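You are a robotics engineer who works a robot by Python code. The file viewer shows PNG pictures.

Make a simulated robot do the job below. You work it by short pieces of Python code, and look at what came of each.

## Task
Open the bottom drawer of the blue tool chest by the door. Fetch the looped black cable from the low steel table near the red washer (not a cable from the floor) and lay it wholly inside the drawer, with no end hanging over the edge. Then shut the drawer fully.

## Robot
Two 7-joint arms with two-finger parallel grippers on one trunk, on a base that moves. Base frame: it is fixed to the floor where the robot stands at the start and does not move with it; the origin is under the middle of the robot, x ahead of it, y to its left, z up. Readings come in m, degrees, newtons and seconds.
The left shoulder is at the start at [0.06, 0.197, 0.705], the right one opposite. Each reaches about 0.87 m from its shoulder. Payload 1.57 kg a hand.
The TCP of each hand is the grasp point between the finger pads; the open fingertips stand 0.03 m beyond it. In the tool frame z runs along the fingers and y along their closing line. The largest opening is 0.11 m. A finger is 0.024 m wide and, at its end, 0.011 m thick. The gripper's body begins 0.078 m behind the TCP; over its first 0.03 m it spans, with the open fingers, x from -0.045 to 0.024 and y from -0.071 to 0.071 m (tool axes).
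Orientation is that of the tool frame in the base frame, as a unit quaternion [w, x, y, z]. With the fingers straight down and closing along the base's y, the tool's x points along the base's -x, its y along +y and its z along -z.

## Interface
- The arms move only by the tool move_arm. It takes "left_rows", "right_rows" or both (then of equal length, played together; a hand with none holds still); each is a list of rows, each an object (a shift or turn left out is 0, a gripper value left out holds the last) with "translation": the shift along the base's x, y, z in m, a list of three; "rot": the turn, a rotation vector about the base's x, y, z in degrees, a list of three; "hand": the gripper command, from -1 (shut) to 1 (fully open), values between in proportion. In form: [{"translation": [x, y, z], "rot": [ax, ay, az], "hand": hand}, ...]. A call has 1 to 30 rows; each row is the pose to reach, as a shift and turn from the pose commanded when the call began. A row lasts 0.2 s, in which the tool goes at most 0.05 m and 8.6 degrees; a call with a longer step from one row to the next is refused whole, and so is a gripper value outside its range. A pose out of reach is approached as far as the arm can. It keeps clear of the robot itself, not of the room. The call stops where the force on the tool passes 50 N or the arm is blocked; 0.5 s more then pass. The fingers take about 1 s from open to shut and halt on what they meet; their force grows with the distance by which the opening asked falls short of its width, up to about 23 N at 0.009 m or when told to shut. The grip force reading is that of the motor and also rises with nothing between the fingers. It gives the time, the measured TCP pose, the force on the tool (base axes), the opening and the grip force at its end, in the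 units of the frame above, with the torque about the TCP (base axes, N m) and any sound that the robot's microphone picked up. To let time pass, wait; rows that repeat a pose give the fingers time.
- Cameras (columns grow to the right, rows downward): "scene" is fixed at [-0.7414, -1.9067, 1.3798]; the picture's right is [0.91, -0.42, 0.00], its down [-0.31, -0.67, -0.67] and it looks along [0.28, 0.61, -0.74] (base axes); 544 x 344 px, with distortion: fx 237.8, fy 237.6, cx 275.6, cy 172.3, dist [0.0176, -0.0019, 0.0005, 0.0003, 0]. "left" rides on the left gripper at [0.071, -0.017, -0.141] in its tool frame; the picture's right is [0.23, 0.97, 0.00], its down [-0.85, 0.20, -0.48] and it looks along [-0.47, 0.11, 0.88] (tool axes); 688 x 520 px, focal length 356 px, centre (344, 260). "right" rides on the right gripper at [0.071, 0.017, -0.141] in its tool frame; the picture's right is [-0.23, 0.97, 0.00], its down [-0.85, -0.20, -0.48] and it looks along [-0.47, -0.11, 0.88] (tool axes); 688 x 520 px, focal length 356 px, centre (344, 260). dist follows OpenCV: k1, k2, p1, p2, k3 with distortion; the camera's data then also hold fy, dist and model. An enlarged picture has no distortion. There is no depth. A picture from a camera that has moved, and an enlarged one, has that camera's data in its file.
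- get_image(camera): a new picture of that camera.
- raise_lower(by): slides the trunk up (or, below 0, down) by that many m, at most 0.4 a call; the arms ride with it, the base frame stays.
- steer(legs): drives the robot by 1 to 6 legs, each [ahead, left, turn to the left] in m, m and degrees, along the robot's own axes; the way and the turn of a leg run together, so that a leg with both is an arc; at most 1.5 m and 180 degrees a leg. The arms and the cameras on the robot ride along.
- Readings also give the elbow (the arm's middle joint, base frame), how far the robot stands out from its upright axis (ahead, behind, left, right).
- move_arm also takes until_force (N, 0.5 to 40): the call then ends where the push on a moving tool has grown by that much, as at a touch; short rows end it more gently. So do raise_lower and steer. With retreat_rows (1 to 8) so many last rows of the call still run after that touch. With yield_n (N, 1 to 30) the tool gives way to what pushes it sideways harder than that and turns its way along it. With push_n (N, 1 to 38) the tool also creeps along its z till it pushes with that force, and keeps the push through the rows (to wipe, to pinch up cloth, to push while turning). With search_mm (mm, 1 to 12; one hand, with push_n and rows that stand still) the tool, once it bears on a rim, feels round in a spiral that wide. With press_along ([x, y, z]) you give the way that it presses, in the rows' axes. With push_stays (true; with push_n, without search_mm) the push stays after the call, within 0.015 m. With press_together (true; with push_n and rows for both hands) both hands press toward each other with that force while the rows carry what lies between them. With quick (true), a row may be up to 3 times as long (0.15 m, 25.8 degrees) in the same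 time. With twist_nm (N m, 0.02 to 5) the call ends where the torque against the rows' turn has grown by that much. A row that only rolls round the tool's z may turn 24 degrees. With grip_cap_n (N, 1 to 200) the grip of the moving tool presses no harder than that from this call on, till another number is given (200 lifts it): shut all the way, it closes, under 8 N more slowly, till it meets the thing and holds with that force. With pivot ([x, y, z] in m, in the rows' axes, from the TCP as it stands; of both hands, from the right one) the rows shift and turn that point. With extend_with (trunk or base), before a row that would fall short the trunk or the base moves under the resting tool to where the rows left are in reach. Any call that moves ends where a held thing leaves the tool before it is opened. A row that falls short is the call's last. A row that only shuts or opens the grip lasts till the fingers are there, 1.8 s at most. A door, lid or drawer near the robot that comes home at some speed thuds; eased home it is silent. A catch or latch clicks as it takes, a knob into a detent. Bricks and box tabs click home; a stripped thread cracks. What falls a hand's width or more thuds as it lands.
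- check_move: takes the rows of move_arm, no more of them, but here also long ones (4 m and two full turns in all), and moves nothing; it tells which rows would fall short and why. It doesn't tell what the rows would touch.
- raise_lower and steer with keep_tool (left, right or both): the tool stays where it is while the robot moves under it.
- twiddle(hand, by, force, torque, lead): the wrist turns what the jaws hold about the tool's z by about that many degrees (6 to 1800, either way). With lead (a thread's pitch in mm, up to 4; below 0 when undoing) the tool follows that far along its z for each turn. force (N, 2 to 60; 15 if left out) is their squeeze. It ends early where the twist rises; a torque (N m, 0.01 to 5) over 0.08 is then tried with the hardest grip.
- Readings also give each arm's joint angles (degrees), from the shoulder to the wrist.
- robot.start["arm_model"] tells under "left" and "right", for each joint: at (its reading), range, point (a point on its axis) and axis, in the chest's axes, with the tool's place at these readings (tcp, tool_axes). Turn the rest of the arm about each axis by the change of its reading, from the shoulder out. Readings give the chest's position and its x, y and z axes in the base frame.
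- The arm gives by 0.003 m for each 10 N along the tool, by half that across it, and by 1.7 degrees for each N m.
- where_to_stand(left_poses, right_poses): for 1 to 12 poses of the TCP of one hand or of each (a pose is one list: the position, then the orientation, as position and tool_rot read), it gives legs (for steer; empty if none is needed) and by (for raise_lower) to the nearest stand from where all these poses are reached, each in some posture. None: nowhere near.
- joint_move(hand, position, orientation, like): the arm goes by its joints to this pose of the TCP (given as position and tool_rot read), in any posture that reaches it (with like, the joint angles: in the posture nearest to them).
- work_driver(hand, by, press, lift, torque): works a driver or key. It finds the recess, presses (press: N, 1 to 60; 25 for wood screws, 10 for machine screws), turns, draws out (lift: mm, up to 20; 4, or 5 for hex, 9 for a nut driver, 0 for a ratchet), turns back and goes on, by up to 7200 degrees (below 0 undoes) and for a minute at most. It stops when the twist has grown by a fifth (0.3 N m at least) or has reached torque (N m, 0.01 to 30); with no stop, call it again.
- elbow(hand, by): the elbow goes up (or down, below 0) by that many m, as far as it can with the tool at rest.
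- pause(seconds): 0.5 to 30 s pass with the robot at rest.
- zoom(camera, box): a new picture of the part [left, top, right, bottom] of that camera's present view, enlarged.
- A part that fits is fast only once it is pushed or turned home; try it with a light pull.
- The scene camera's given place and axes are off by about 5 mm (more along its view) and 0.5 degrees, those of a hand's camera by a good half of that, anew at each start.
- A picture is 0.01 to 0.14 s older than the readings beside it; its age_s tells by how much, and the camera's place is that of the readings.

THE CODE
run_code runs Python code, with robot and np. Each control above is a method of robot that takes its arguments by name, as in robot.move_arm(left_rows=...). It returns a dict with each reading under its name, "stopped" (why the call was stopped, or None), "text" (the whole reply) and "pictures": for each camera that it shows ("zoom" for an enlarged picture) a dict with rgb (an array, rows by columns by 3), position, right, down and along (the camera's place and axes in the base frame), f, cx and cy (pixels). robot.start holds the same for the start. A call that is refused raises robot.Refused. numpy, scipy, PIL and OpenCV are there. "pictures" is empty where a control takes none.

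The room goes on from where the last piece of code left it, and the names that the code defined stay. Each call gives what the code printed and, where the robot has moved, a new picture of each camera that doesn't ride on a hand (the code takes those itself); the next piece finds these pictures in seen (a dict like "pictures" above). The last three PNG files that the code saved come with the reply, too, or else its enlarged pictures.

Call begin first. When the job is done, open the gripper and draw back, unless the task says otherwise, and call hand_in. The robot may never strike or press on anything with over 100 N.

Request:
begin()

```text
The code runs in /workdir/runs/start0.
time_s: 0.0
left_position: [0.4384, 0.0962, 0.5163]
left_tool_rot: [0.0, 0.001, 1.0, 0.001]
left_ft_force: [0.7, -0.4, 0.9]
left_torque: [0.0, -0.03, 0.0]
left_opening: 0.1101
left_grip_force: 0.0
left_joint angles: [-14.3, 24.6, 0.7, 114.5, -0.5, 40.9, 15.3]
left_elbow: [0.219, 0.1582, 0.9736]
right_position: [0.3867, -0.2293, 0.5073]
right_tool_rot: [-0.001, 0.0, 1.0, 0.001]
right_ft_force: [-0.1, -0.5, 0.1]
right_torque: [-0.01, 0.02, 0.01]
right_opening: 0.1098
right_grip_force: 0.1
right_joint angles: [0.1, 17.5, -6.3, 129.2, 3.4, 33.4, -9.0]
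right_elbow: [0.1879, -0.2005, 0.9904]
trunk travel left (down, up): [-0.2, 0.79]
robot x, y, heading: [0.0015, -0.0005, 0.1]
stands out: [0.491, 0.289, 0.278, 0.302]
chest position: [0.0016, -0.0007, 0.7046]
chest axes: [[1.0, 0.0, -0.002], [0.0, 1.0, 0.0004], [0.002, -0.0004, 1.0]]
at 0 s; pictures: scene
```

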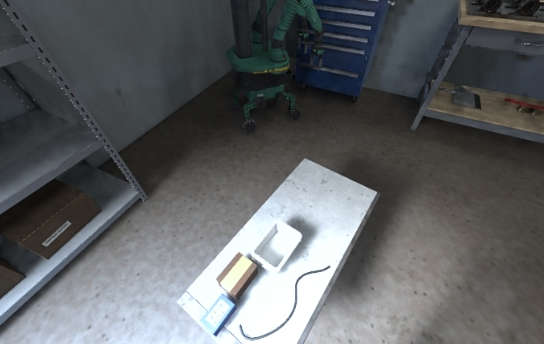

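```python
import numpy as np, json
from PIL import Image
for k,v in robot.start.items():
    if k!='pictures': print(k, v)
print(robot.start['pictures'].keys())
def save(p,name):
    Image.fromarray(np.asarray(p['rgb']).astype(np.uint8)).save(name)
for c in ['left','right']:
    r=robot.get_image(camera=c)
    p=r['pictures'][c]; save(p,c+'.png')
    print({k:v for k,v in p.items() if k!='rgb'})
r=robot.zoom(camera='scene',box=[200,0,420,140]); save(r['pictures']['zoom'],'z.png')
```

```text
stopped None
text time_s: 0.0
left_position: [0.4384, 0.0962, 0.5163]
left_tool_rot: [0.0, 0.001, 1.0, 0.001]
left_ft_force: [0.7, -0.4, 0.9]
left_torque: [0.0, -0.03, 0.0]
left_opening: 0.1101
left_grip_force: 0.0
left_joint angles: [-14.3, 24.6, 0.7, 114.5, -0.5, 40.9, 15.3]
left_elbow: [0.219, 0.1582, 0.9736]
right_position: [0.3867, -0.2293, 0.5073]
right_tool_rot: [-0.001, 0.0, 1.0, 0.001]
right_ft_force: [-0.1, -0.5, 0.1]
right_torque: [-0.01, 0.02, 0.01]
right_opening: 0.1098
right_grip_force: 0.1
right_joint angles: [0.1, 17.5, -6.3, 129.2, 3.4, 33.4, -9.0]
right_elbow: [0.1879, -0.2005, 0.9904]
trunk travel left (down, up): [-0.2, 0.79]
robot x, y, heading: [0.0015, -0.0005, 0.1]
stands out: [0.491, 0.289, 0.278, 0.302]
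chest position: [0.0016, -0.0007, 0.7046]
chest axes: [[1.0, 0.0, -0.002], [0.0, 1.0, 0.0004], [0.002, -0.0004, 1.0]]
time_s 0.0
left_position [0.4384, 0.0962, 0.5163]
left_tool_rot [0.0, 0.001, 1.0, 0.001]
left_ft_force [0.7, -0.4, 0.9]
left_torque [0.0, -0.03, 0.0]
left_opening 0.1101
left_grip_force 0.0
left_joint angles [-14.3, 24.6, 0.7, 114.5, -0.5, 40.9, 15.3]
left_elbow [0.219, 0.1582, 0.9736]
right_position [0.3867, -0.2293, 0.5073]
right_tool_rot [-0.001, 0.0, 1.0, 0.001]
right_ft_force [-0.1, -0.5, 0.1]
right_torque [-0.01, 0.02, 0.01]
right_opening 0.1098
right_grip_force 0.1
right_joint angles [0.1, 17.5, -6.3, 129.2, 3.4, 33.4, -9.0]
right_elbow [0.1879, -0.2005, 0.9904]
trunk travel left (down, up) [-0.2, 0.79]
robot x, y, heading [0.0015, -0.0005, 0.1]
stands out [0.491, 0.289, 0.278, 0.302]
chest position [0.0016, -0.0007, 0.7046]
chest axes [[1.0, 0.0, -0.002], [0.0, 1.0, 0.0004], [0.002, -0.0004, 1.0]]
arm_model {'left': {'at': [-14.25, 24.61, 0.73, 114.45, -0.48, 40.88, 15.29], 'range': [[-129.0, 129.0], [-18.0, 155.0], [-147.0, 147.0], [2.0, 147.0], [-164.0, 164.0], [-115.0, 115.0], [-172.0, 172.0]], 'point': [[0.0588, 0.1975, -0.099], [0.0586, 0.1975, 0.001], [0.0961, 0.188, 0.0858], [0.2146, 0.1574, 0.2689], [0.3032, 0.1335, 0.2176], [0.4365, 0.0972, 0.059], [0.4368, 0.0971, -0.011]], 'axis': [[-0.002, 0.0004, 1.0], [0.2462, 0.9692, 0.0001], [-0.4018, 0.1021, -0.91], [0.2574, 0.9663, -0.0052], [-0.6336, 0.1728, 0.7541], [0.2635, 0.9647, 0.0003], [-0.003, 0.0005, 1.0]], 'slides': [False, False, False, False, False, False, False], 'tcp': [0.4373, 0.097, -0.184], 'tool_axes': [[-1.0, -0.0001, -0.003], [-0.0001, 1.0, -0.0005], [0.003, -0.0005, -1.0]]}, 'right': {'at': [0.07, 17.51, -6.33, 129.22, 3.41, 33.36, -8.95], 'range': [[-129.0, 129.0], [-18.0,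 155.0], [-147.0, 147.0], [2.0, 147.0], [-164.0, 164.0], [-115.0, 115.0], [-172.0, 172.0]], 'point': [[0.0588, -0.1969, -0.0988], [0.0586, -0.1969, 0.0012], [0.0865, -0.1969, 0.0901], [0.1852, -0.2008, 0.287], [0.2687, -0.2119, 0.2241], [0.3835, -0.2301, 0.0487], [0.3837, -0.2301, -0.0213]], 'axis': [[0.002, -0.0004, -1.0], [0.0013, 1.0, -0.0004], [0.299, 0.0, 0.9542], [0.1064, 0.9938, -0.0334], [0.5456, -0.0864, -0.8336], [0.1556, 0.9878, -0.0006], [0.0028, -0.001, -1.0]], 'slides': [False, False, False, False, False, False, False], 'tcp': [0.3841, -0.2303, -0.1943], 'tool_axes': [[-1.0, 0.0, -0.0028], [0.0, 1.0, -0.001], [0.0028, -0.001, -1.0]]}}
dict_keys(['scene', 'right', 'left'])
{'position': array([0.3697, 0.0791, 0.657 ]), 'right': array([-2.285e-01,  9.735e-01,  6.000e-04]), 'down': array([0.8553, 0.2004, 0.4777]), 'along': array([ 0.4649,  0.1097, -0.8785]), 'f': 355.7, 'cx': 344.0, 'cy': 260.0, 'age_s': 0.029}
{'position': array([ 0.3139, -0.2138,  0.6468]), 'right': array([2.274e-01, 9.738e-01, 3.000e-04]), 'down': array([ 0.8557, -0.2   ,  0.4772]), 'along': array([ 0.4648, -0.1082, -0.8788]), 'f': 355.7, 'cx': 344.0, 'cy': 260.0, 'age_s': 0.026}
at 0 s; pictures: left.png, right.png, z.png
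```

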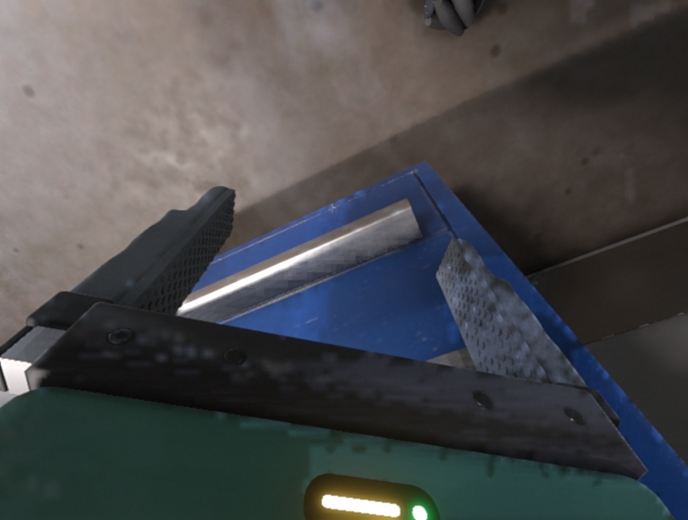

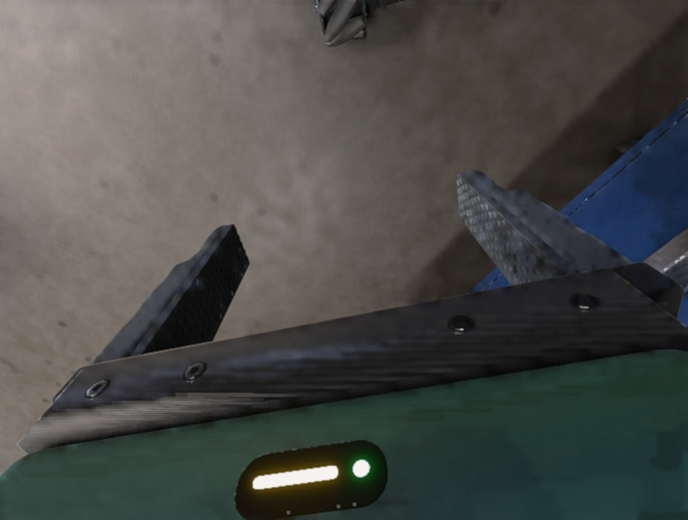

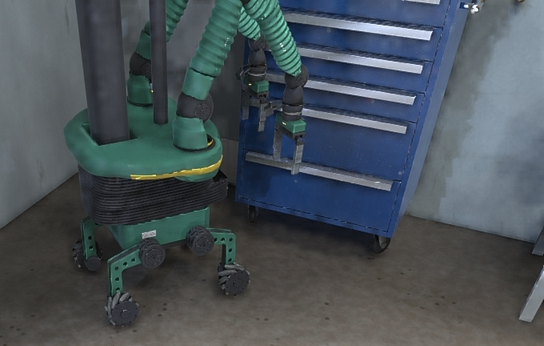

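```python
r=robot.zoom(camera='scene',box=[160,140,400,344]); save(r['pictures']['zoom'],'z1.png'); print({k:v for k,v in r['pictures']['zoom'].items() if k!='rgb'})
r=robot.zoom(camera='scene',box=[360,0,544,150]); save(r['pictures']['zoom'],'z2.png')
r=robot.zoom(camera='scene',box=[280,0,410,110]); save(r['pictures']['zoom'],'z3.png'); zc=r['pictures']['zoom']; print({k:v for k,v in zc.items() if k!='rgb'}, zc['rgb'].shape)
print({k:v for k,v in robot.start['pictures']['scene'].items() if k!='rgb'})
```

```text
{'position': array([-0.7414, -1.9067,  1.3798]), 'right': array([ 0.9064, -0.4223,  0.    ]), 'down': array([-0.3128, -0.6713, -0.672 ]), 'along': array([ 0.2838,  0.6091, -0.7406]), 'f': 405.9, 'cx': 264.5, 'cy': 55.0, 'age_s': 0.083}
{'position': array([-0.7414, -1.9067,  1.3798]), 'right': array([ 0.9064, -0.4223,  0.    ]), 'down': array([-0.3128, -0.6713, -0.672 ]), 'along': array([ 0.2838,  0.6091, -0.7406]), 'f': 753.1, 'cx': 53.7, 'cy': 541.9, 'age_s': 0.083} (346, 544, 3)
{'position': array([-0.7414, -1.9067,  1.3798]), 'right': array([ 0.9064, -0.4223,  0.    ]), 'down': array([-0.3128, -0.6713, -0.672 ]), 'along': array([ 0.2838,  0.6091, -0.7406]), 'f': 237.8, 'cx': 275.6, 'cy': 172.3, 'fy': 237.6, 'dist': array([ 0.0176, -0.0019,  0.0005,  0.0003,  0.    ]), 'model': 'radial', 'age_s': 0.083}
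at 0 s; pictures: z1.png, z2.png, z3.png
```

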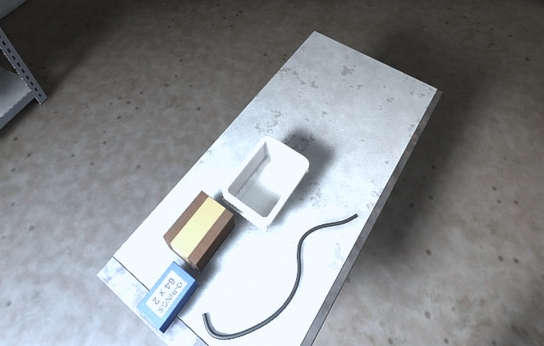

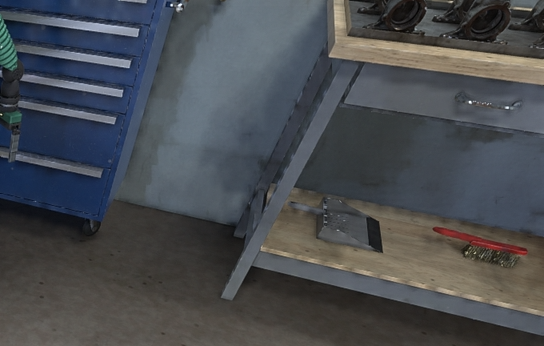

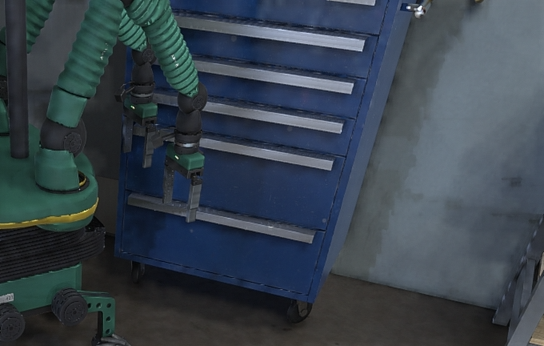

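```python
import cv2
from scipy.spatial.transform import Rotation as Rot
def ray(p,u,v):
    if 'dist' in p and p.get('dist') is not None:
        K=np.array([[p['f'],0,p['cx']],[0,p.get('fy',p['f']),p['cy']],[0,0,1]])
        x,y=cv2.undistortPoints(np.array([[[u,v]]],float),K,np.array(p['dist'],float))[0,0]
    else:
        x=(u-p['cx'])/p['f']; y=(v-p['cy'])/p['f']
    d=x*np.array(p['right'])+y*np.array(p['down'])+np.array(p['along'])
    return np.array(p['position'],float), d/np.linalg.norm(d)
def onz(p,u,v,z=0):
    o,d=ray(p,u,v); return o+d*(z-o[2])/d[2]
def onplane(p,u,v,p0,n):
    o,d=ray(p,u,v); return o+d*np.dot(np.array(p0)-o,n)/np.dot(d,n)
def proj(p,X):
    d=np.array(X,float)-np.array(p['position'])
    z=d@np.array(p['along']); x=d@np.array(p['right'])/z; y=d@np.array(p['down'])/z
    if 'dist' in p and p.get('dist') is not None:
        k=p['dist']; r2=x*x+y*y; s=1+k[0]*r2+k[1]*r2*r2
        x,y=x*s+2*k[2]*x*y+k[3]*(r2+2*x*x), y*s+k[2]*(r2+2*y*y)+2*k[3]*x*y
    return np.array([p['cx']+p['f']*x,p['cy']+p.get('fy',p['f'])*y])
def tri(obs):
    A=np.zeros((3,3));b=np.zeros(3)
    rs=[ray(*o) for o in obs]
    for o,d in rs:
        M=np.eye(3)-np.outer(d,d);A+=M;b+=M@o
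    X=np.linalg.solve(A,b)
    return X,[float(np.linalg.norm(np.cross(X-o,d))) for o,d in rs]
np.set_printoptions(precision=4,suppress=True)
S=robot.start['pictures']['scene']
for n,uv in dict(chestwheelR=(355,101),chestwheelL=(304,90),wall1=(363,88),wall2=(415,99),benchleg=(413,129),shelfleg=(146,200),wallL1=(100,166),wallL2=(229,74),wheelFR=(296,119),wheelRR=(250,131)).items():
    print(n,onz(S,*uv))
for z in (0.4,0.5,0.6):
    print(z,[onz(S,*uv,z)[:2] for uv in [(305,158),(379,193),(177,301),(330,267),(241,326)]])
print(onz(zc,297,322),onz(zc,137,284))
```

```text
chestwheelR [ 0.9949 -0.1947  0.    ]
chestwheelL [0.6158 0.2403 0.    ]
wall1 [ 1.2497 -0.0093  0.    ]
wall2 [ 1.5995 -0.4379  0.    ]
benchleg [ 1.1782 -0.8177  0.    ]
shelfleg [-1.1528 -0.6248  0.    ]
wallL1 [-1.4511 -0.1194  0.    ]
wallL2 [-0.0395  0.9776  0.    ]
wheelFR [ 0.268  -0.2148  0.    ]
wheelRR [-0.2092 -0.201   0.    ]
0.4 [array([-0.1612, -1.0708]), array([ 0.0549, -1.4554]), array([-0.9702, -1.5311]), array([-0.3853, -1.6669]), array([-0.7814, -1.7065])]
0.5 [array([-0.2204, -1.1561]), array([-0.0263, -1.5014]), array([-0.9468, -1.5694]), array([-0.4216, -1.6914]), array([-0.7774, -1.727 ])]
0.6 [array([-0.2796, -1.2415]), array([-0.1076, -1.5475]), array([-0.9235, -1.6078]), array([-0.458 , -1.7158]), array([-0.7733, -1.7474])]
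[ 0.9516 -0.2118  0.    ] [0.5862 0.2348 0.    ]
at 0 s; pictures: none, as the robot has not moved
```

```python
state={}
def upd(r,show=True):
    for k,v in r.items():
        if k not in('pictures','text'): state[k]=v
    if show:
        print('stopped:',r.get('stopped'))
        for k in ['time_s','left_position','left_tool_rot','left_ft_force','left_opening','right_position','right_tool_rot','right_ft_force','right_opening','robot x, y, heading','trunk travel left (down, up)','stands out']:
            if k in r: print(' ',k,r[k])
        ex=[l for l in r['text'].split('\n') if not any(l.startswith(k) for k in ['time_s','left_','right_','trunk travel','robot x','stands out','chest '])]
        if ex: print('  >>',ex)
    return r
upd(robot.start,False)
def q2R(q): return Rot.from_quat([q[1],q[2],q[3],q[0]])
def R2q(R):
    x,y,z,w=R.as_quat(); return [float(w),float(x),float(y),float(z)]
def pos(h): return np.array(state[h+'_position'],float)
def rot(h): return q2R(state[h+'_tool_rot'])
def mkrows(dp,rv,hand=None,step=0.04,astep=7.5,n=None):
    dp=np.array(dp,float); rv=np.array(rv,float)
    if n is None: n=max(1,int(np.ceil(max(np.linalg.norm(dp)/step,np.linalg.norm(rv)/astep))))
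    rows=[]
    for i in range(1,n+1):
        d={'translation':(dp*i/n).tolist(),'rot':(rv*i/n).tolist()}
        if hand is not None: d['hand']=hand
        rows.append(d)
    return rows
def shot(c,name=None,flip=False):
    p=robot.get_image(camera=c)['pictures'][c]
    if name:
        im=np.asarray(p['rgb']).astype(np.uint8)
        Image.fromarray(im[::-1,::-1] if flip else im).save(name)
    return p
r=upd(robot.steer(legs=[[-0.15,-0.25,0]]))
r=upd(robot.raise_lower(by=0.4))
rows=mkrows([0.05,0,0.2],[0,-60,0])
print(robot.check_move(left_rows=rows,right_rows=rows)['text'])
```

```text
stopped: None
  time_s 2.5
  left_position [0.2881, -0.1594, 0.5165]
  left_tool_rot [0.0, 0.002, 1.0, 0.001]
  left_ft_force [0.1, 0.3, -0.2]
  left_opening 0.1101
  right_position [0.2344, -0.4859, 0.5065]
  right_tool_rot [-0.001, 0.003, 1.0, 0.001]
  right_ft_force [-0.7, -0.3, 0.4]
  right_opening 0.1098
  robot x, y, heading [-0.156, -0.2545, -0.4]
  trunk travel left (down, up) [-0.2, 0.79]
  stands out [0.491, 0.328, 0.303, 0.303]
stopped: None
  time_s 8.0
  left_position [0.2888, -0.1601, 0.9177]
  left_tool_rot [0.0, 0.002, 1.0, 0.0]
  left_ft_force [-0.1, 0.0, 0.4]
  left_opening 0.1101
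  right_position [0.2341, -0.4862, 0.9079]
  right_tool_rot [-0.001, 0.003, 1.0, 0.001]
  right_ft_force [-0.1, 0.3, -0.1]
  right_opening 0.1098
  robot x, y, heading [-0.15, -0.2516, -0.3]
  trunk travel left (down, up) [-0.6, 0.39]
  stands out [0.492, 0.328, 0.303, 0.302]
right hand would fall short: row 6, 7, 8 (row 6: joint 4 at its end (1 is at the shoulder); short by 0.022 m and 7.0 degrees; the last pose is in reach with the trunk moved by -0.05 m; with extend_with the robot looks for a place from which the rows are in reach)
at 8 s; pictures: scene
```

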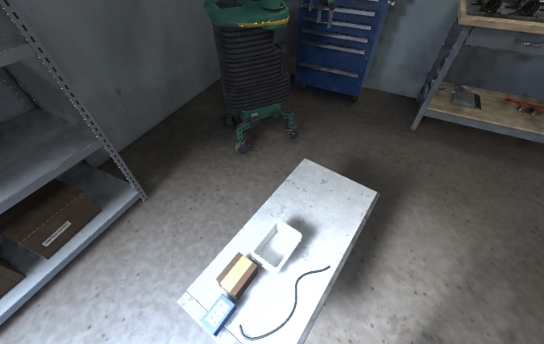

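```python
rl=mkrows([0.08,0.03,0.2],[0,-55,0],n=9); rr=mkrows([0.14,0,0.21],[0,-55,0],n=9)
print(robot.check_move(left_rows=rl,right_rows=rr)['text'])
r=upd(robot.move_arm(left_rows=rl,right_rows=rr))
L1=shot('left','l.png',True); R1=shot('right','r.png',True)
```

```text
every row is in reach
stopped: None
  time_s 10.5
  left_position [0.3709, -0.1269, 1.1188]
  left_tool_rot [0.461, 0.003, 0.888, 0.0]
  left_ft_force [0.6, 1.2, -0.2]
  left_opening 0.1101
  right_position [0.3738, -0.4843, 1.1172]
  right_tool_rot [0.46, 0.004, 0.888, 0.001]
  right_ft_force [-0.1, 0.8, 0.0]
  right_opening 0.1098
  robot x, y, heading [-0.15, -0.2517, -0.3]
  trunk travel left (down, up) [-0.6, 0.39]
  stands out [0.558, 0.328, 0.303, 0.302]
  >> ["left joints allow a turn about the tool's z of: [270.0, -70.0]", "right joints allow a turn about the tool's z of: [260.0, -240.0]"]
at 10 s; pictures: scene, l.png, r.png
```

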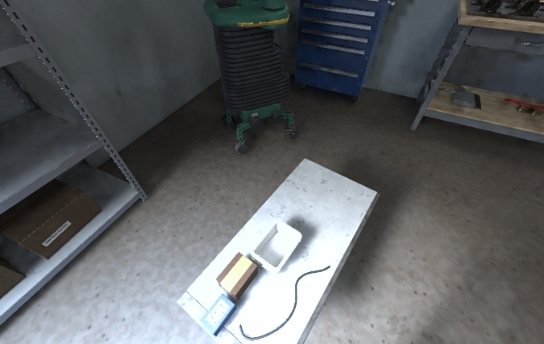

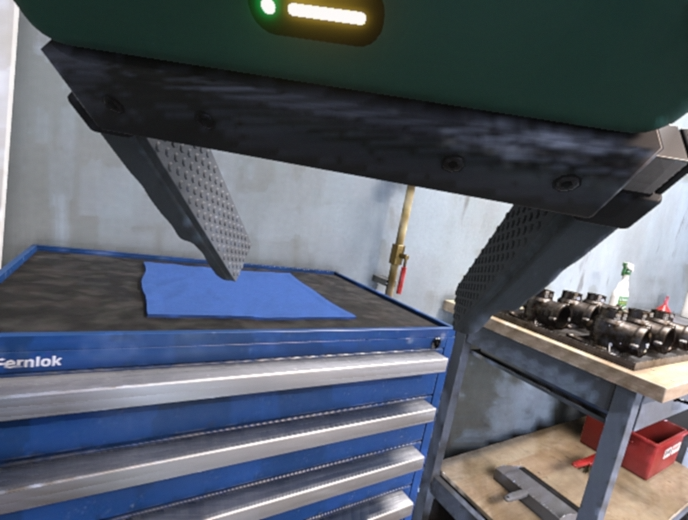

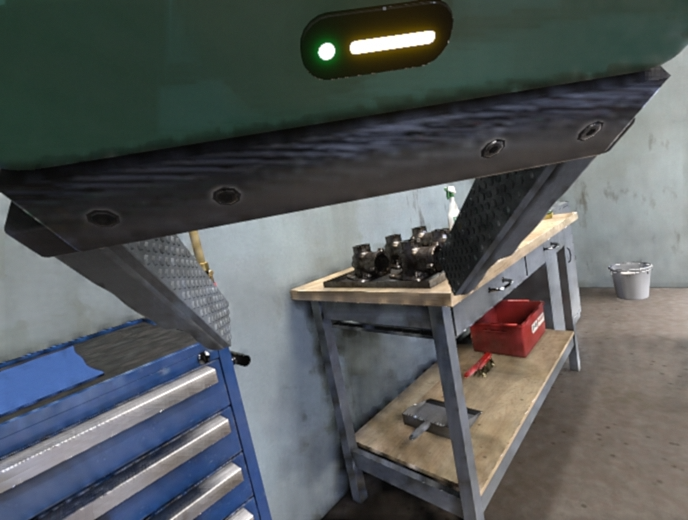

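```python
surv=[]
for i in range(3):
    r=upd(robot.steer(legs=[[0,0,-55]]),False); print(r['stopped'],state['robot x, y, heading'])
    a=shot('left'); b=shot('right'); surv.append((a,b))
    Image.fromarray(np.hstack([a['rgb'][::-1,::-1],b['rgb'][::-1,::-1]]).astype(np.uint8)).save(f's{i}.png')
```

```text
None [-0.1516, -0.2535, -55.7]
None [-0.149, -0.2516, -111.2]
None [-0.1502, -0.2566, -165.0]
at 19 s; pictures: scene, s0.png, s1.png, s2.png
```

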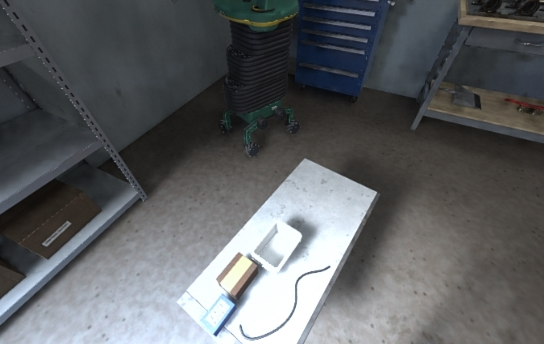

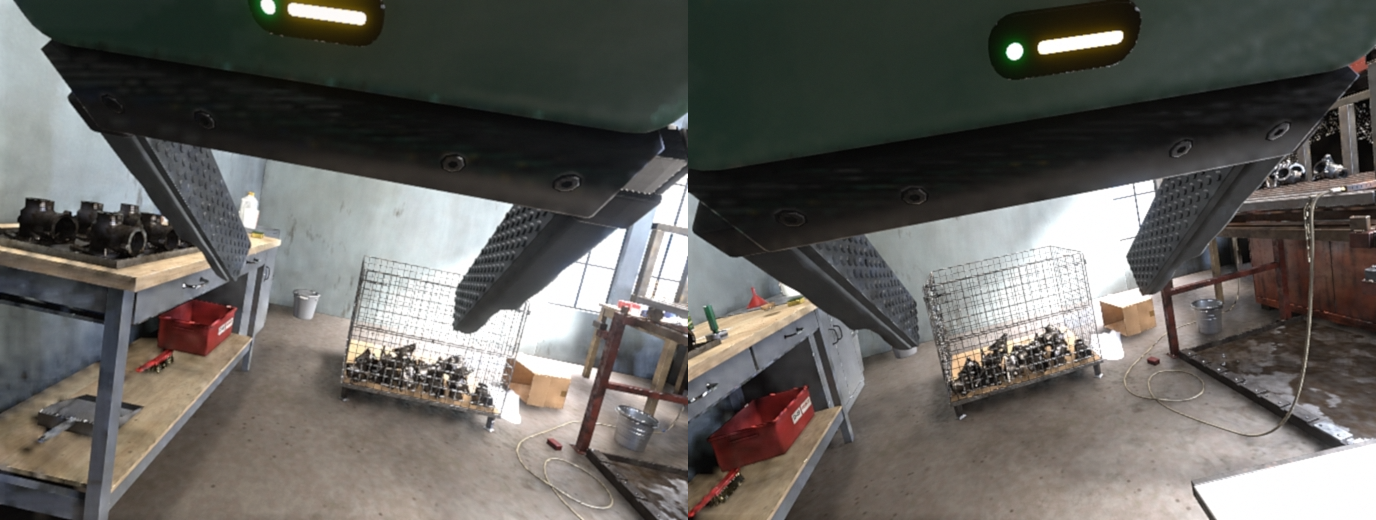

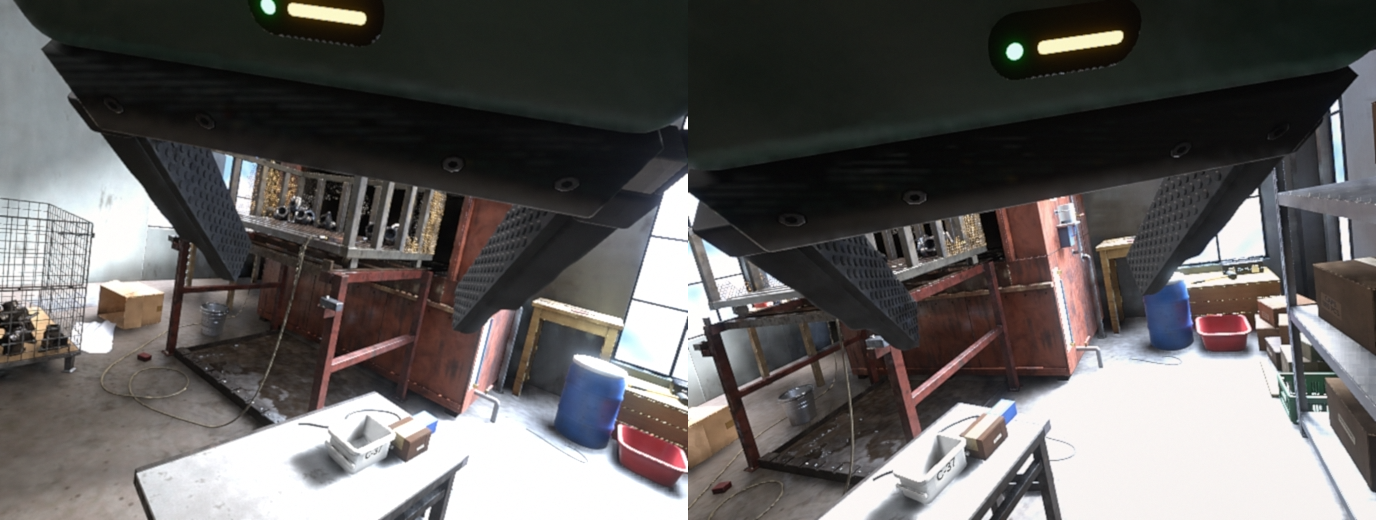

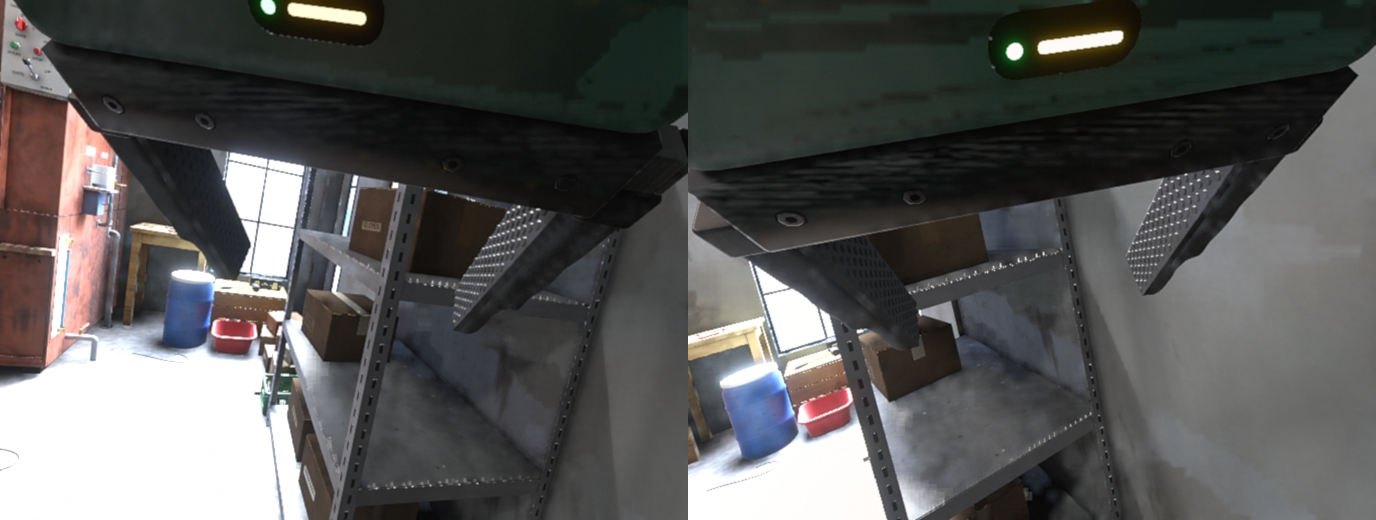

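```python
for i,t in enumerate([-55,-55,-46]):
    r=upd(robot.steer(legs=[[0,0,t]]),False); print(r['stopped'],state['robot x, y, heading'])
    a=shot('left'); b=shot('right'); surv.append((a,b))
    Image.fromarray(np.hstack([a['rgb'][::-1,::-1],b['rgb'][::-1,::-1]]).astype(np.uint8)).save(f's{i}.png')
```

```text
None [-0.1515, -0.2557, 139.6]
None [-0.1524, -0.2568, 83.6]
None [-0.1526, -0.2526, 37.3]
at 27 s; pictures: scene, s0.png, s1.png, s2.png
```

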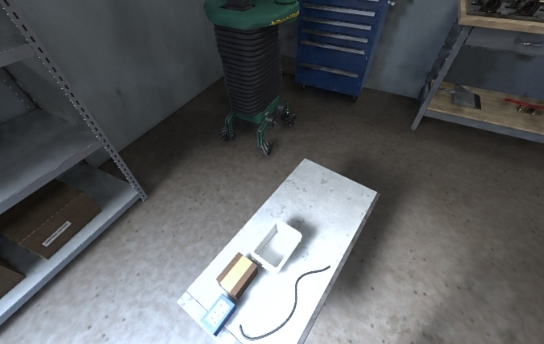

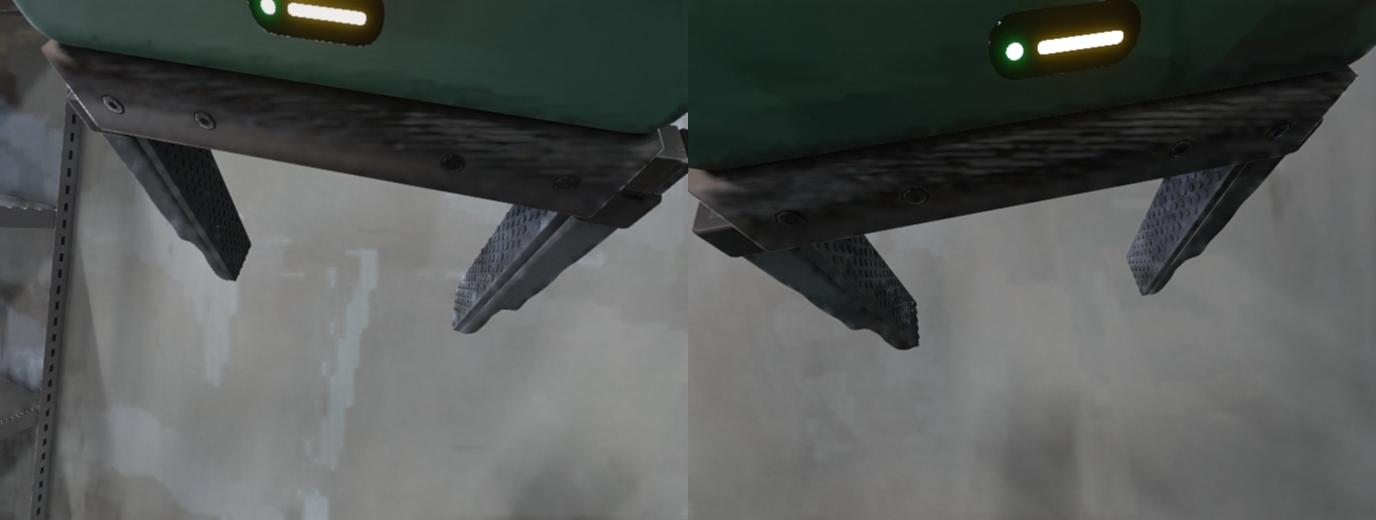

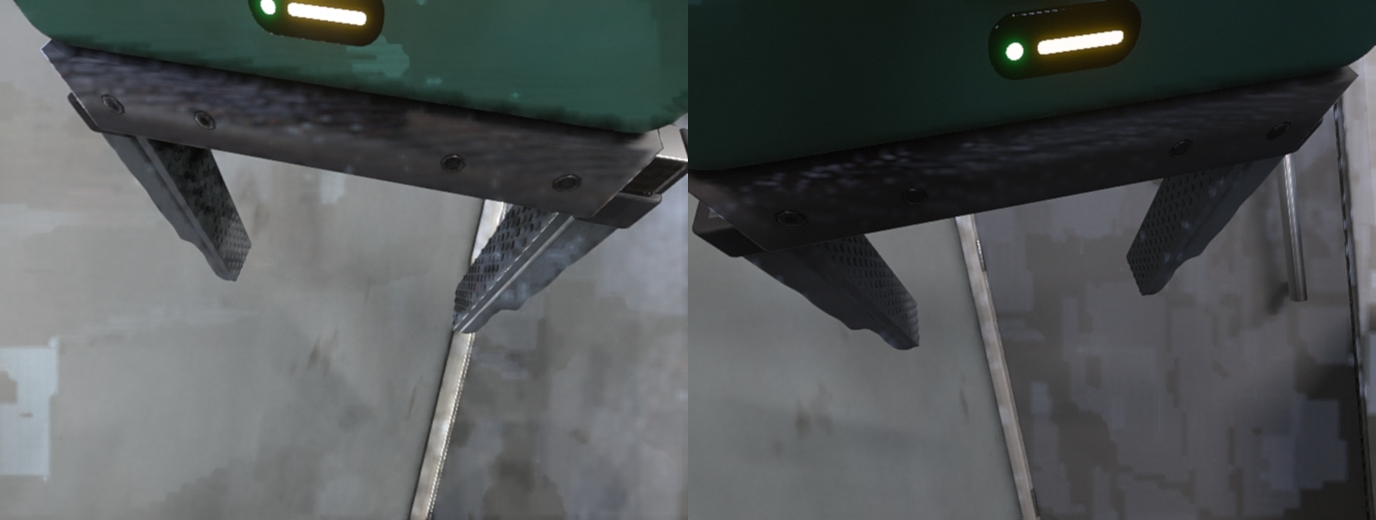

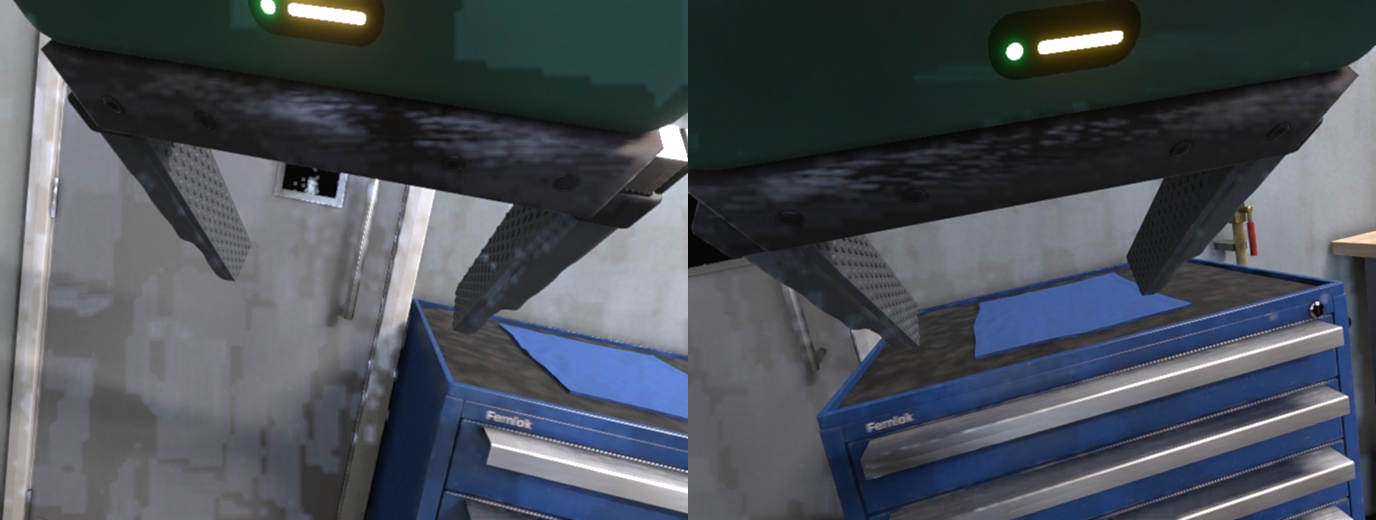

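```python
r=upd(robot.raise_lower(by=-0.4),False)
A1=shot('left'); B1=shot('right')
r=upd(robot.raise_lower(by=-0.17))
A2=shot('left','l.png',True); B2=shot('right','r.png',True)
Image.fromarray(np.hstack([A1['rgb'][::-1,::-1],B1['rgb'][::-1,::-1]]).astype(np.uint8)).save(f's0.png')
```

```text
stopped: None
  time_s 34.8
  left_position [0.1836, 0.1642, 0.5484]
  left_tool_rot [0.437, -0.285, 0.84, 0.149]
  left_ft_force [-0.1, -0.3, 0.1]
  left_opening 0.1101
  right_position [0.4047, -0.1157, 0.5474]
  right_tool_rot [0.436, -0.284, 0.841, 0.151]
  right_ft_force [0.8, 0.1, -0.9]
  right_opening 0.1098
  robot x, y, heading [-0.1526, -0.2526, 37.3]
  trunk travel left (down, up) [-0.03, 0.96]
  stands out [0.557, 0.325, 0.303, 0.302]
at 35 s; pictures: scene, l.png, r.png, s0.png
```

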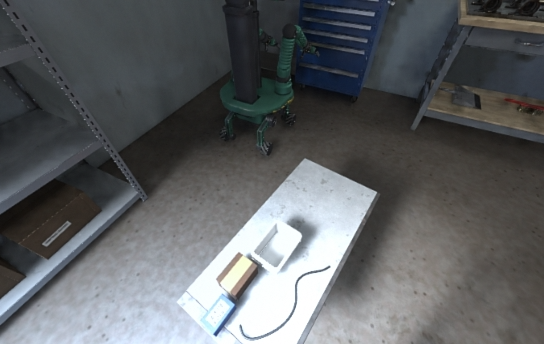

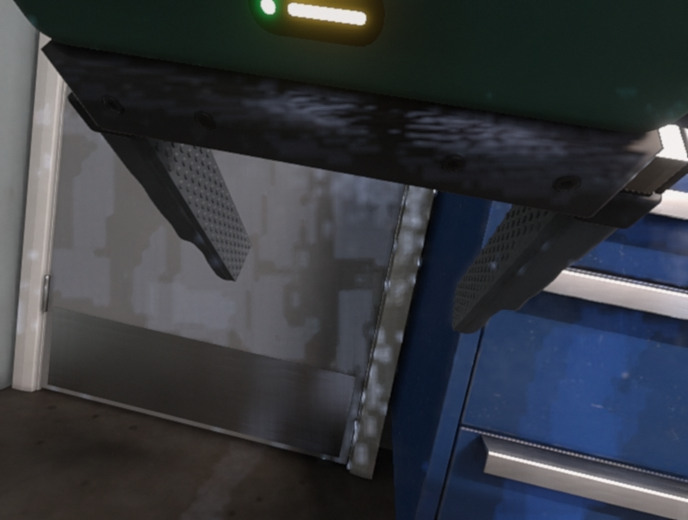

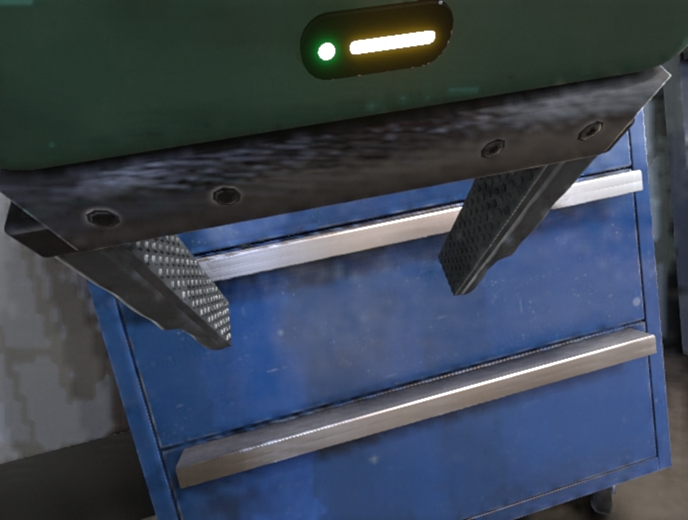

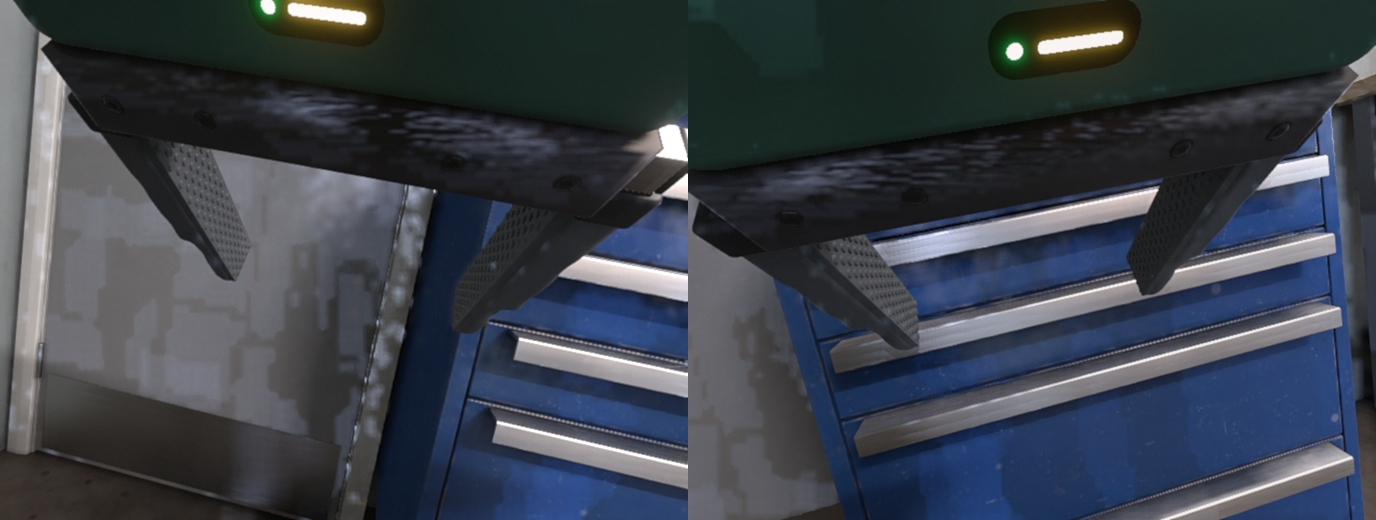

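```python
def F(p,u,v): return (p,687-u,519-v)
def zoomf(c,box,name):
    l,t,r_,b=box
    z=robot.zoom(camera=c,box=[688-r_,520-b,688-l,520-t])['pictures']['zoom']
    Image.fromarray(np.asarray(z['rgb']).astype(np.uint8)[::-1,::-1]).save(name); return z
for n,o in dict(Lft=[F(A2,488,452),F(B2,176,467)],Lfb=[F(A2,484,472),F(B2,181,488)],Lbt=[F(A2,481,435),F(B2,184,449)],
   Rft=[F(B2,655,335),F(B1,665,457)],Rfb=[F(B2,656,352),F(B1,666,473)],Rbt=[F(B2,629,328),F(B1,640,443)],
   dTL=[F(A2,460,427),F(B2,160,450)],dTR=[F(B2,646,320),F(B1,654,436)]).items():
    print(n,*tri(o))
zA=zoomf('left',[440,400,560,490],'z1.png'); zB=zoomf('right',[140,420,260,510],'z2.png'); zC=zoomf('right',[568,290,688,380],'z3.png')
print(zA['rgb'].shape)
```

```text
Lft [0.456  0.163  0.3476] [0.0032349785835915287, 0.0032349785835914476]
Lfb [0.4544 0.1614 0.3253] [0.0035841245614036663, 0.0035841245614037552]
Lbt [0.4787 0.181  0.3485] [0.003414067269840673, 0.003414067269840534]
Rft [ 0.8234 -0.2918  0.3427] [0.0011447188296919402, 0.0011447188296919953]
Rfb [ 0.8207 -0.2909  0.3211] [0.0011338903018516227, 0.001133890301851544]
Rbt [ 0.846  -0.2696  0.3432] [0.0008733037573288512, 0.0008733037573289586]
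dTL [0.4634 0.2006 0.3532] [0.002249171485771503, 0.0022491714857715422]
dTR [ 0.8533 -0.288   0.3517] [0.0021175380779125124, 0.0021175380779125154]
(520, 688, 3)
at 35 s; pictures: z1.png, z2.png, z3.png
```

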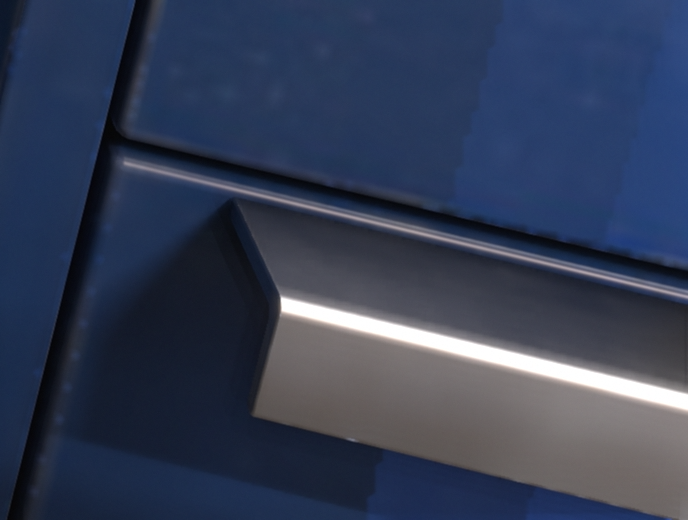

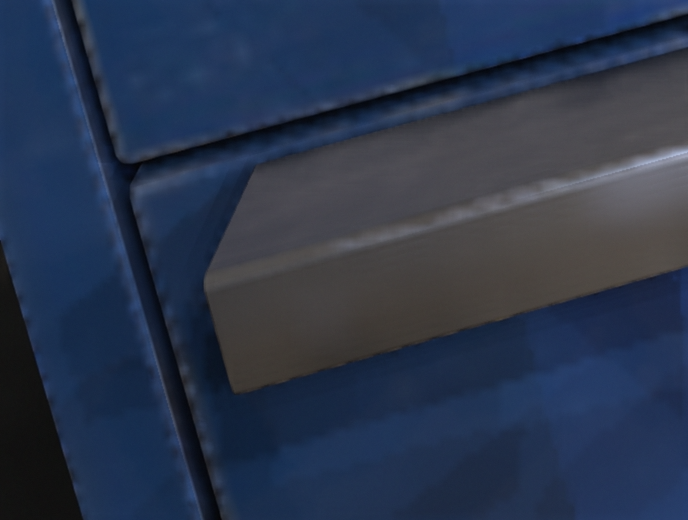

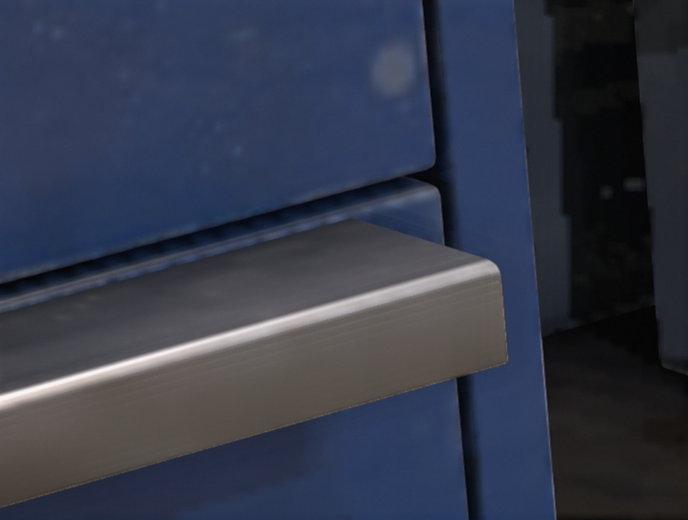

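```python
a_,b_=surv[1]
print(tri([F(a_,468,457),F(b_,1049-688,420),(S,177,301)]))
print(tri([F(a_,135,472),(S,379,193)]))
print(tri([F(a_,300,424),F(b_,873-688,477),(S,330,267)]))
th=np.radians(38.9); A=np.array([np.cos(th),np.sin(th),0]); B=np.array([-np.sin(th),np.cos(th),0]); Z=np.array([0,0,1.])
def W(a,b,z): return a*A+b*B+z*Z
def ab(p): p=np.array(p,float); return np.array([p@A,p@B,p[2]])
def frame(zv,xv):
    zv=np.array(zv,float);zv/=np.linalg.norm(zv); xv=np.array(xv,float); xv=xv-zv*(xv@zv); xv/=np.linalg.norm(xv)
    return Rot.from_matrix(np.column_stack([xv,np.cross(zv,xv),zv]))
def legto(x,y,h):
    x0,y0,h0=state['robot x, y, heading']; c,s=np.cos(np.radians(h0)),np.sin(np.radians(h0))
    dx,dy=x-x0,y-y0
    return [c*dx+s*dy,-s*dx+c*dy,(h-h0+180)%360-180]
print(ab([0.456,0.163,0.3476]),ab([0.8234,-0.2918,0.3427]))
t=W(-0.36,-0.255,0); lg=legto(t[0],t[1],38.9); print(lg)
r=upd(robot.steer(legs=[lg]))
def delta(h,p,R):
    return np.array(p)-pos(h), (R*rot(h).inv()).as_rotvec(degrees=True)
for xv in (B,-B):
    dp,rv=delta('right',W(0.33,-0.452,0.334),frame(A,xv))
    rows=mkrows(dp,rv)
    rows+= [{'translation':(dp+A*d).tolist(),'rot':rv.tolist()} for d in (0.12,0.0,-0.1,-0.15,-0.2)]
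    print(len(rows),rv,robot.check_move(right_rows=rows)['text'])
```

```text
(array([-0.9628, -1.5473,  0.4412]), [0.004675457929287097, 0.0065293234212206435, 0.0022504324452384283])
(array([ 0.0088, -1.4788,  0.4511]), [0.0037425354452551686, 0.003742535445255116])
(array([-0.4135, -1.6797,  0.456 ]), [0.0028428257169083432, 0.005609346009428969, 0.007533449507248067])
[ 0.4572 -0.1595  0.3476] [ 0.4576 -0.7442  0.3427]
[np.float64(-0.0782777004544418), np.float64(-0.15648959789237593), 1.5999999999999943]
stopped: None
  time_s 36.6
  left_position [0.2111, -0.0016, 0.5481]
  left_tool_rot [0.433, -0.297, 0.837, 0.157]
  left_ft_force [0.3, 0.0, 0.1]
  left_opening 0.1101
  right_position [0.4378, -0.2767, 0.545]
  right_tool_rot [0.433, -0.294, 0.838, 0.158]
  right_ft_force [-0.6, -0.7, 0.1]
  right_opening 0.1098
  robot x, y, heading [-0.115, -0.428, 39.1]
  trunk travel left (down, up) [-0.03, 0.96]
  stands out [0.557, 0.332, 0.301, 0.302]
18 [ 84.3581  32.9971 -27.6778] every row is in reach
18 [-50.6324 -76.5124  27.3651] every row is in reach
at 37 s; pictures: scene
```

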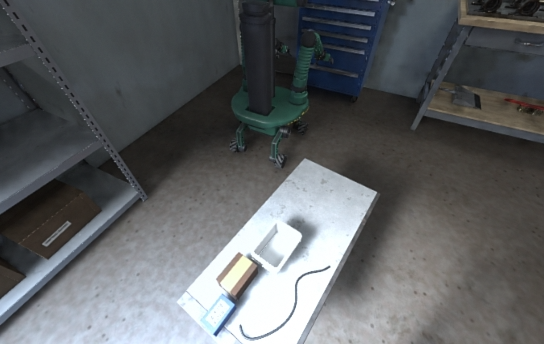

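```python
def goto(h,p,R=None,hand=None,step=0.04,astep=7.5,show=True,check=True,**kw):
    R=rot(h) if R is None else R
    dp,rv=delta(h,p,R)
    rows=mkrows(dp,rv,hand,step,astep)
    if check:
        t=robot.check_move(**{h+'_rows':rows})['text']
        if 'every row is in reach' not in t:
            print('NOT MOVED:',t); return None
    r=robot.move_arm(**{h+'_rows':rows},**kw); upd(r,False)
    if show: brief(r,h)
    return r
def brief(r,h):
    ex=[l for l in r['text'].split('\n') if not any(l.startswith(k) for k in ['time_s','left_','right_','trunk travel','robot x','stands out','chest ','left joints allow','right joints allow'])]
    print(h,'stop:',r['stopped'],'| ab',ab(pos(h)),'F(ab)',ab(state[h+'_ft_force']).round(1),'T',state[h+'_torque'],'open',state[h+'_opening'],'grip',state[h+'_grip_force'],'J',state[h+'_joint angles'],ex if ex else '')
RH=frame(A,B)
goto('right',W(0.36,-0.452,0.334),RH,hand=0.1)
print(rot('right').as_matrix(), state['right_elbow'])
C1=shot('right','r.png'); C1l=shot('left','l.png',True)
```

```text
right stop: None | ab [ 0.36   -0.4498  0.3386] F(ab) [ 1.2 -0.9  0.3] T [0.02, -0.01, 0.02] open 0.0602 grip 0.1 J [-8.1, 66.1, -8.5, 98.9, 5.1, -74.0, 96.2] 
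[[-0.6245  0.0006  0.781 ]
 [ 0.781   0.0044  0.6245]
 [-0.0031  1.     -0.0032]] [0.2619, -0.3265, 0.6271]
at 42 s; pictures: scene, r.png, l.png
```

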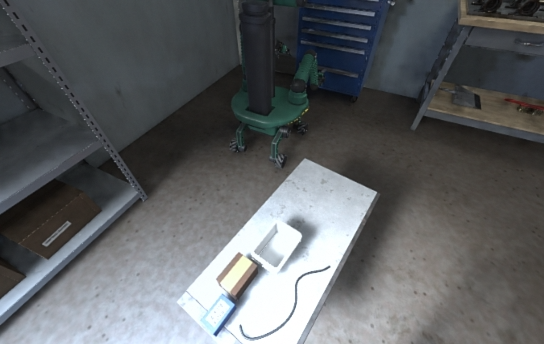

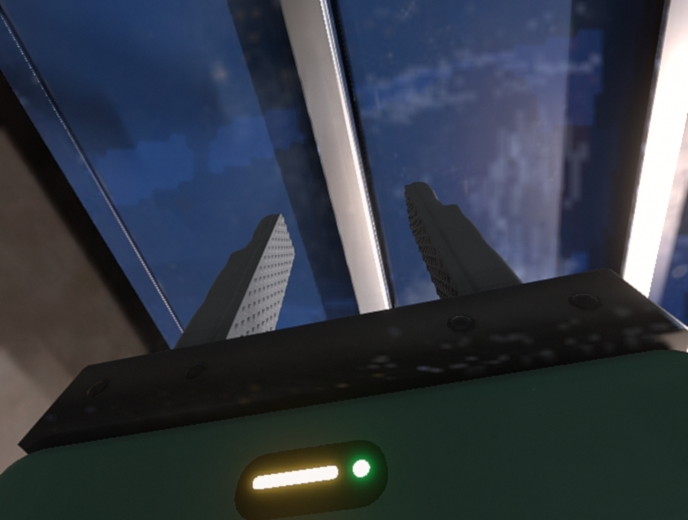

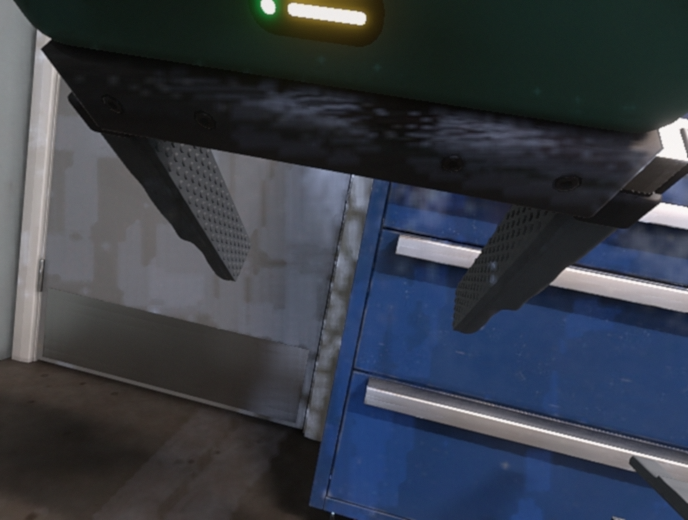

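```python
for uv in [(360,312),(389,306),(281,2),(327,2)]:
    print(uv,ab(onplane(C1,*uv,W(0.457,0,0),A)))
print(ab(proj(C1,pos('right')).tolist()+[0]), proj(C1,pos('right')))
```

```text
(360, 312) [ 0.457  -0.5563  0.3255]
(389, 306) [ 0.457  -0.5556  0.35  ]
(281, 2) [ 0.457  -0.3409  0.3262]
(327, 2) [ 0.457  -0.3465  0.3507]
[429.257 -22.476   0.   ] [348.1804 252.0657]
at 42 s; pictures: none, as the robot has not moved
```

```python
goto('right',W(0.41,-0.45,0.3375),RH)
goto('right',W(0.452,-0.45,0.3375),RH,step=0.01,until_force=5)
C2=shot('right','r.png'); C2l=shot('left','l.png',True)
```

```text
right stop: None | ab [ 0.4104 -0.4518  0.3373] F(ab) [-0.4  0.7  0.3] T [-0.04, 0.01, 0.0] open 0.0602 grip 0.1 J [-6.5, 70.7, -8.1, 85.5, 4.0, -65.9, 96.0] 
right stop: None | ab [ 0.4519 -0.4479  0.3359] F(ab) [ 0.3 -0.3 -0.5] T [-0.03, 0.02, 0.01] open 0.0602 grip 0.1 J [-6.6, 75.7, -8.9, 72.1, 5.6, -57.3, 95.6]
at 45 s; pictures: scene, r.png, l.png
```

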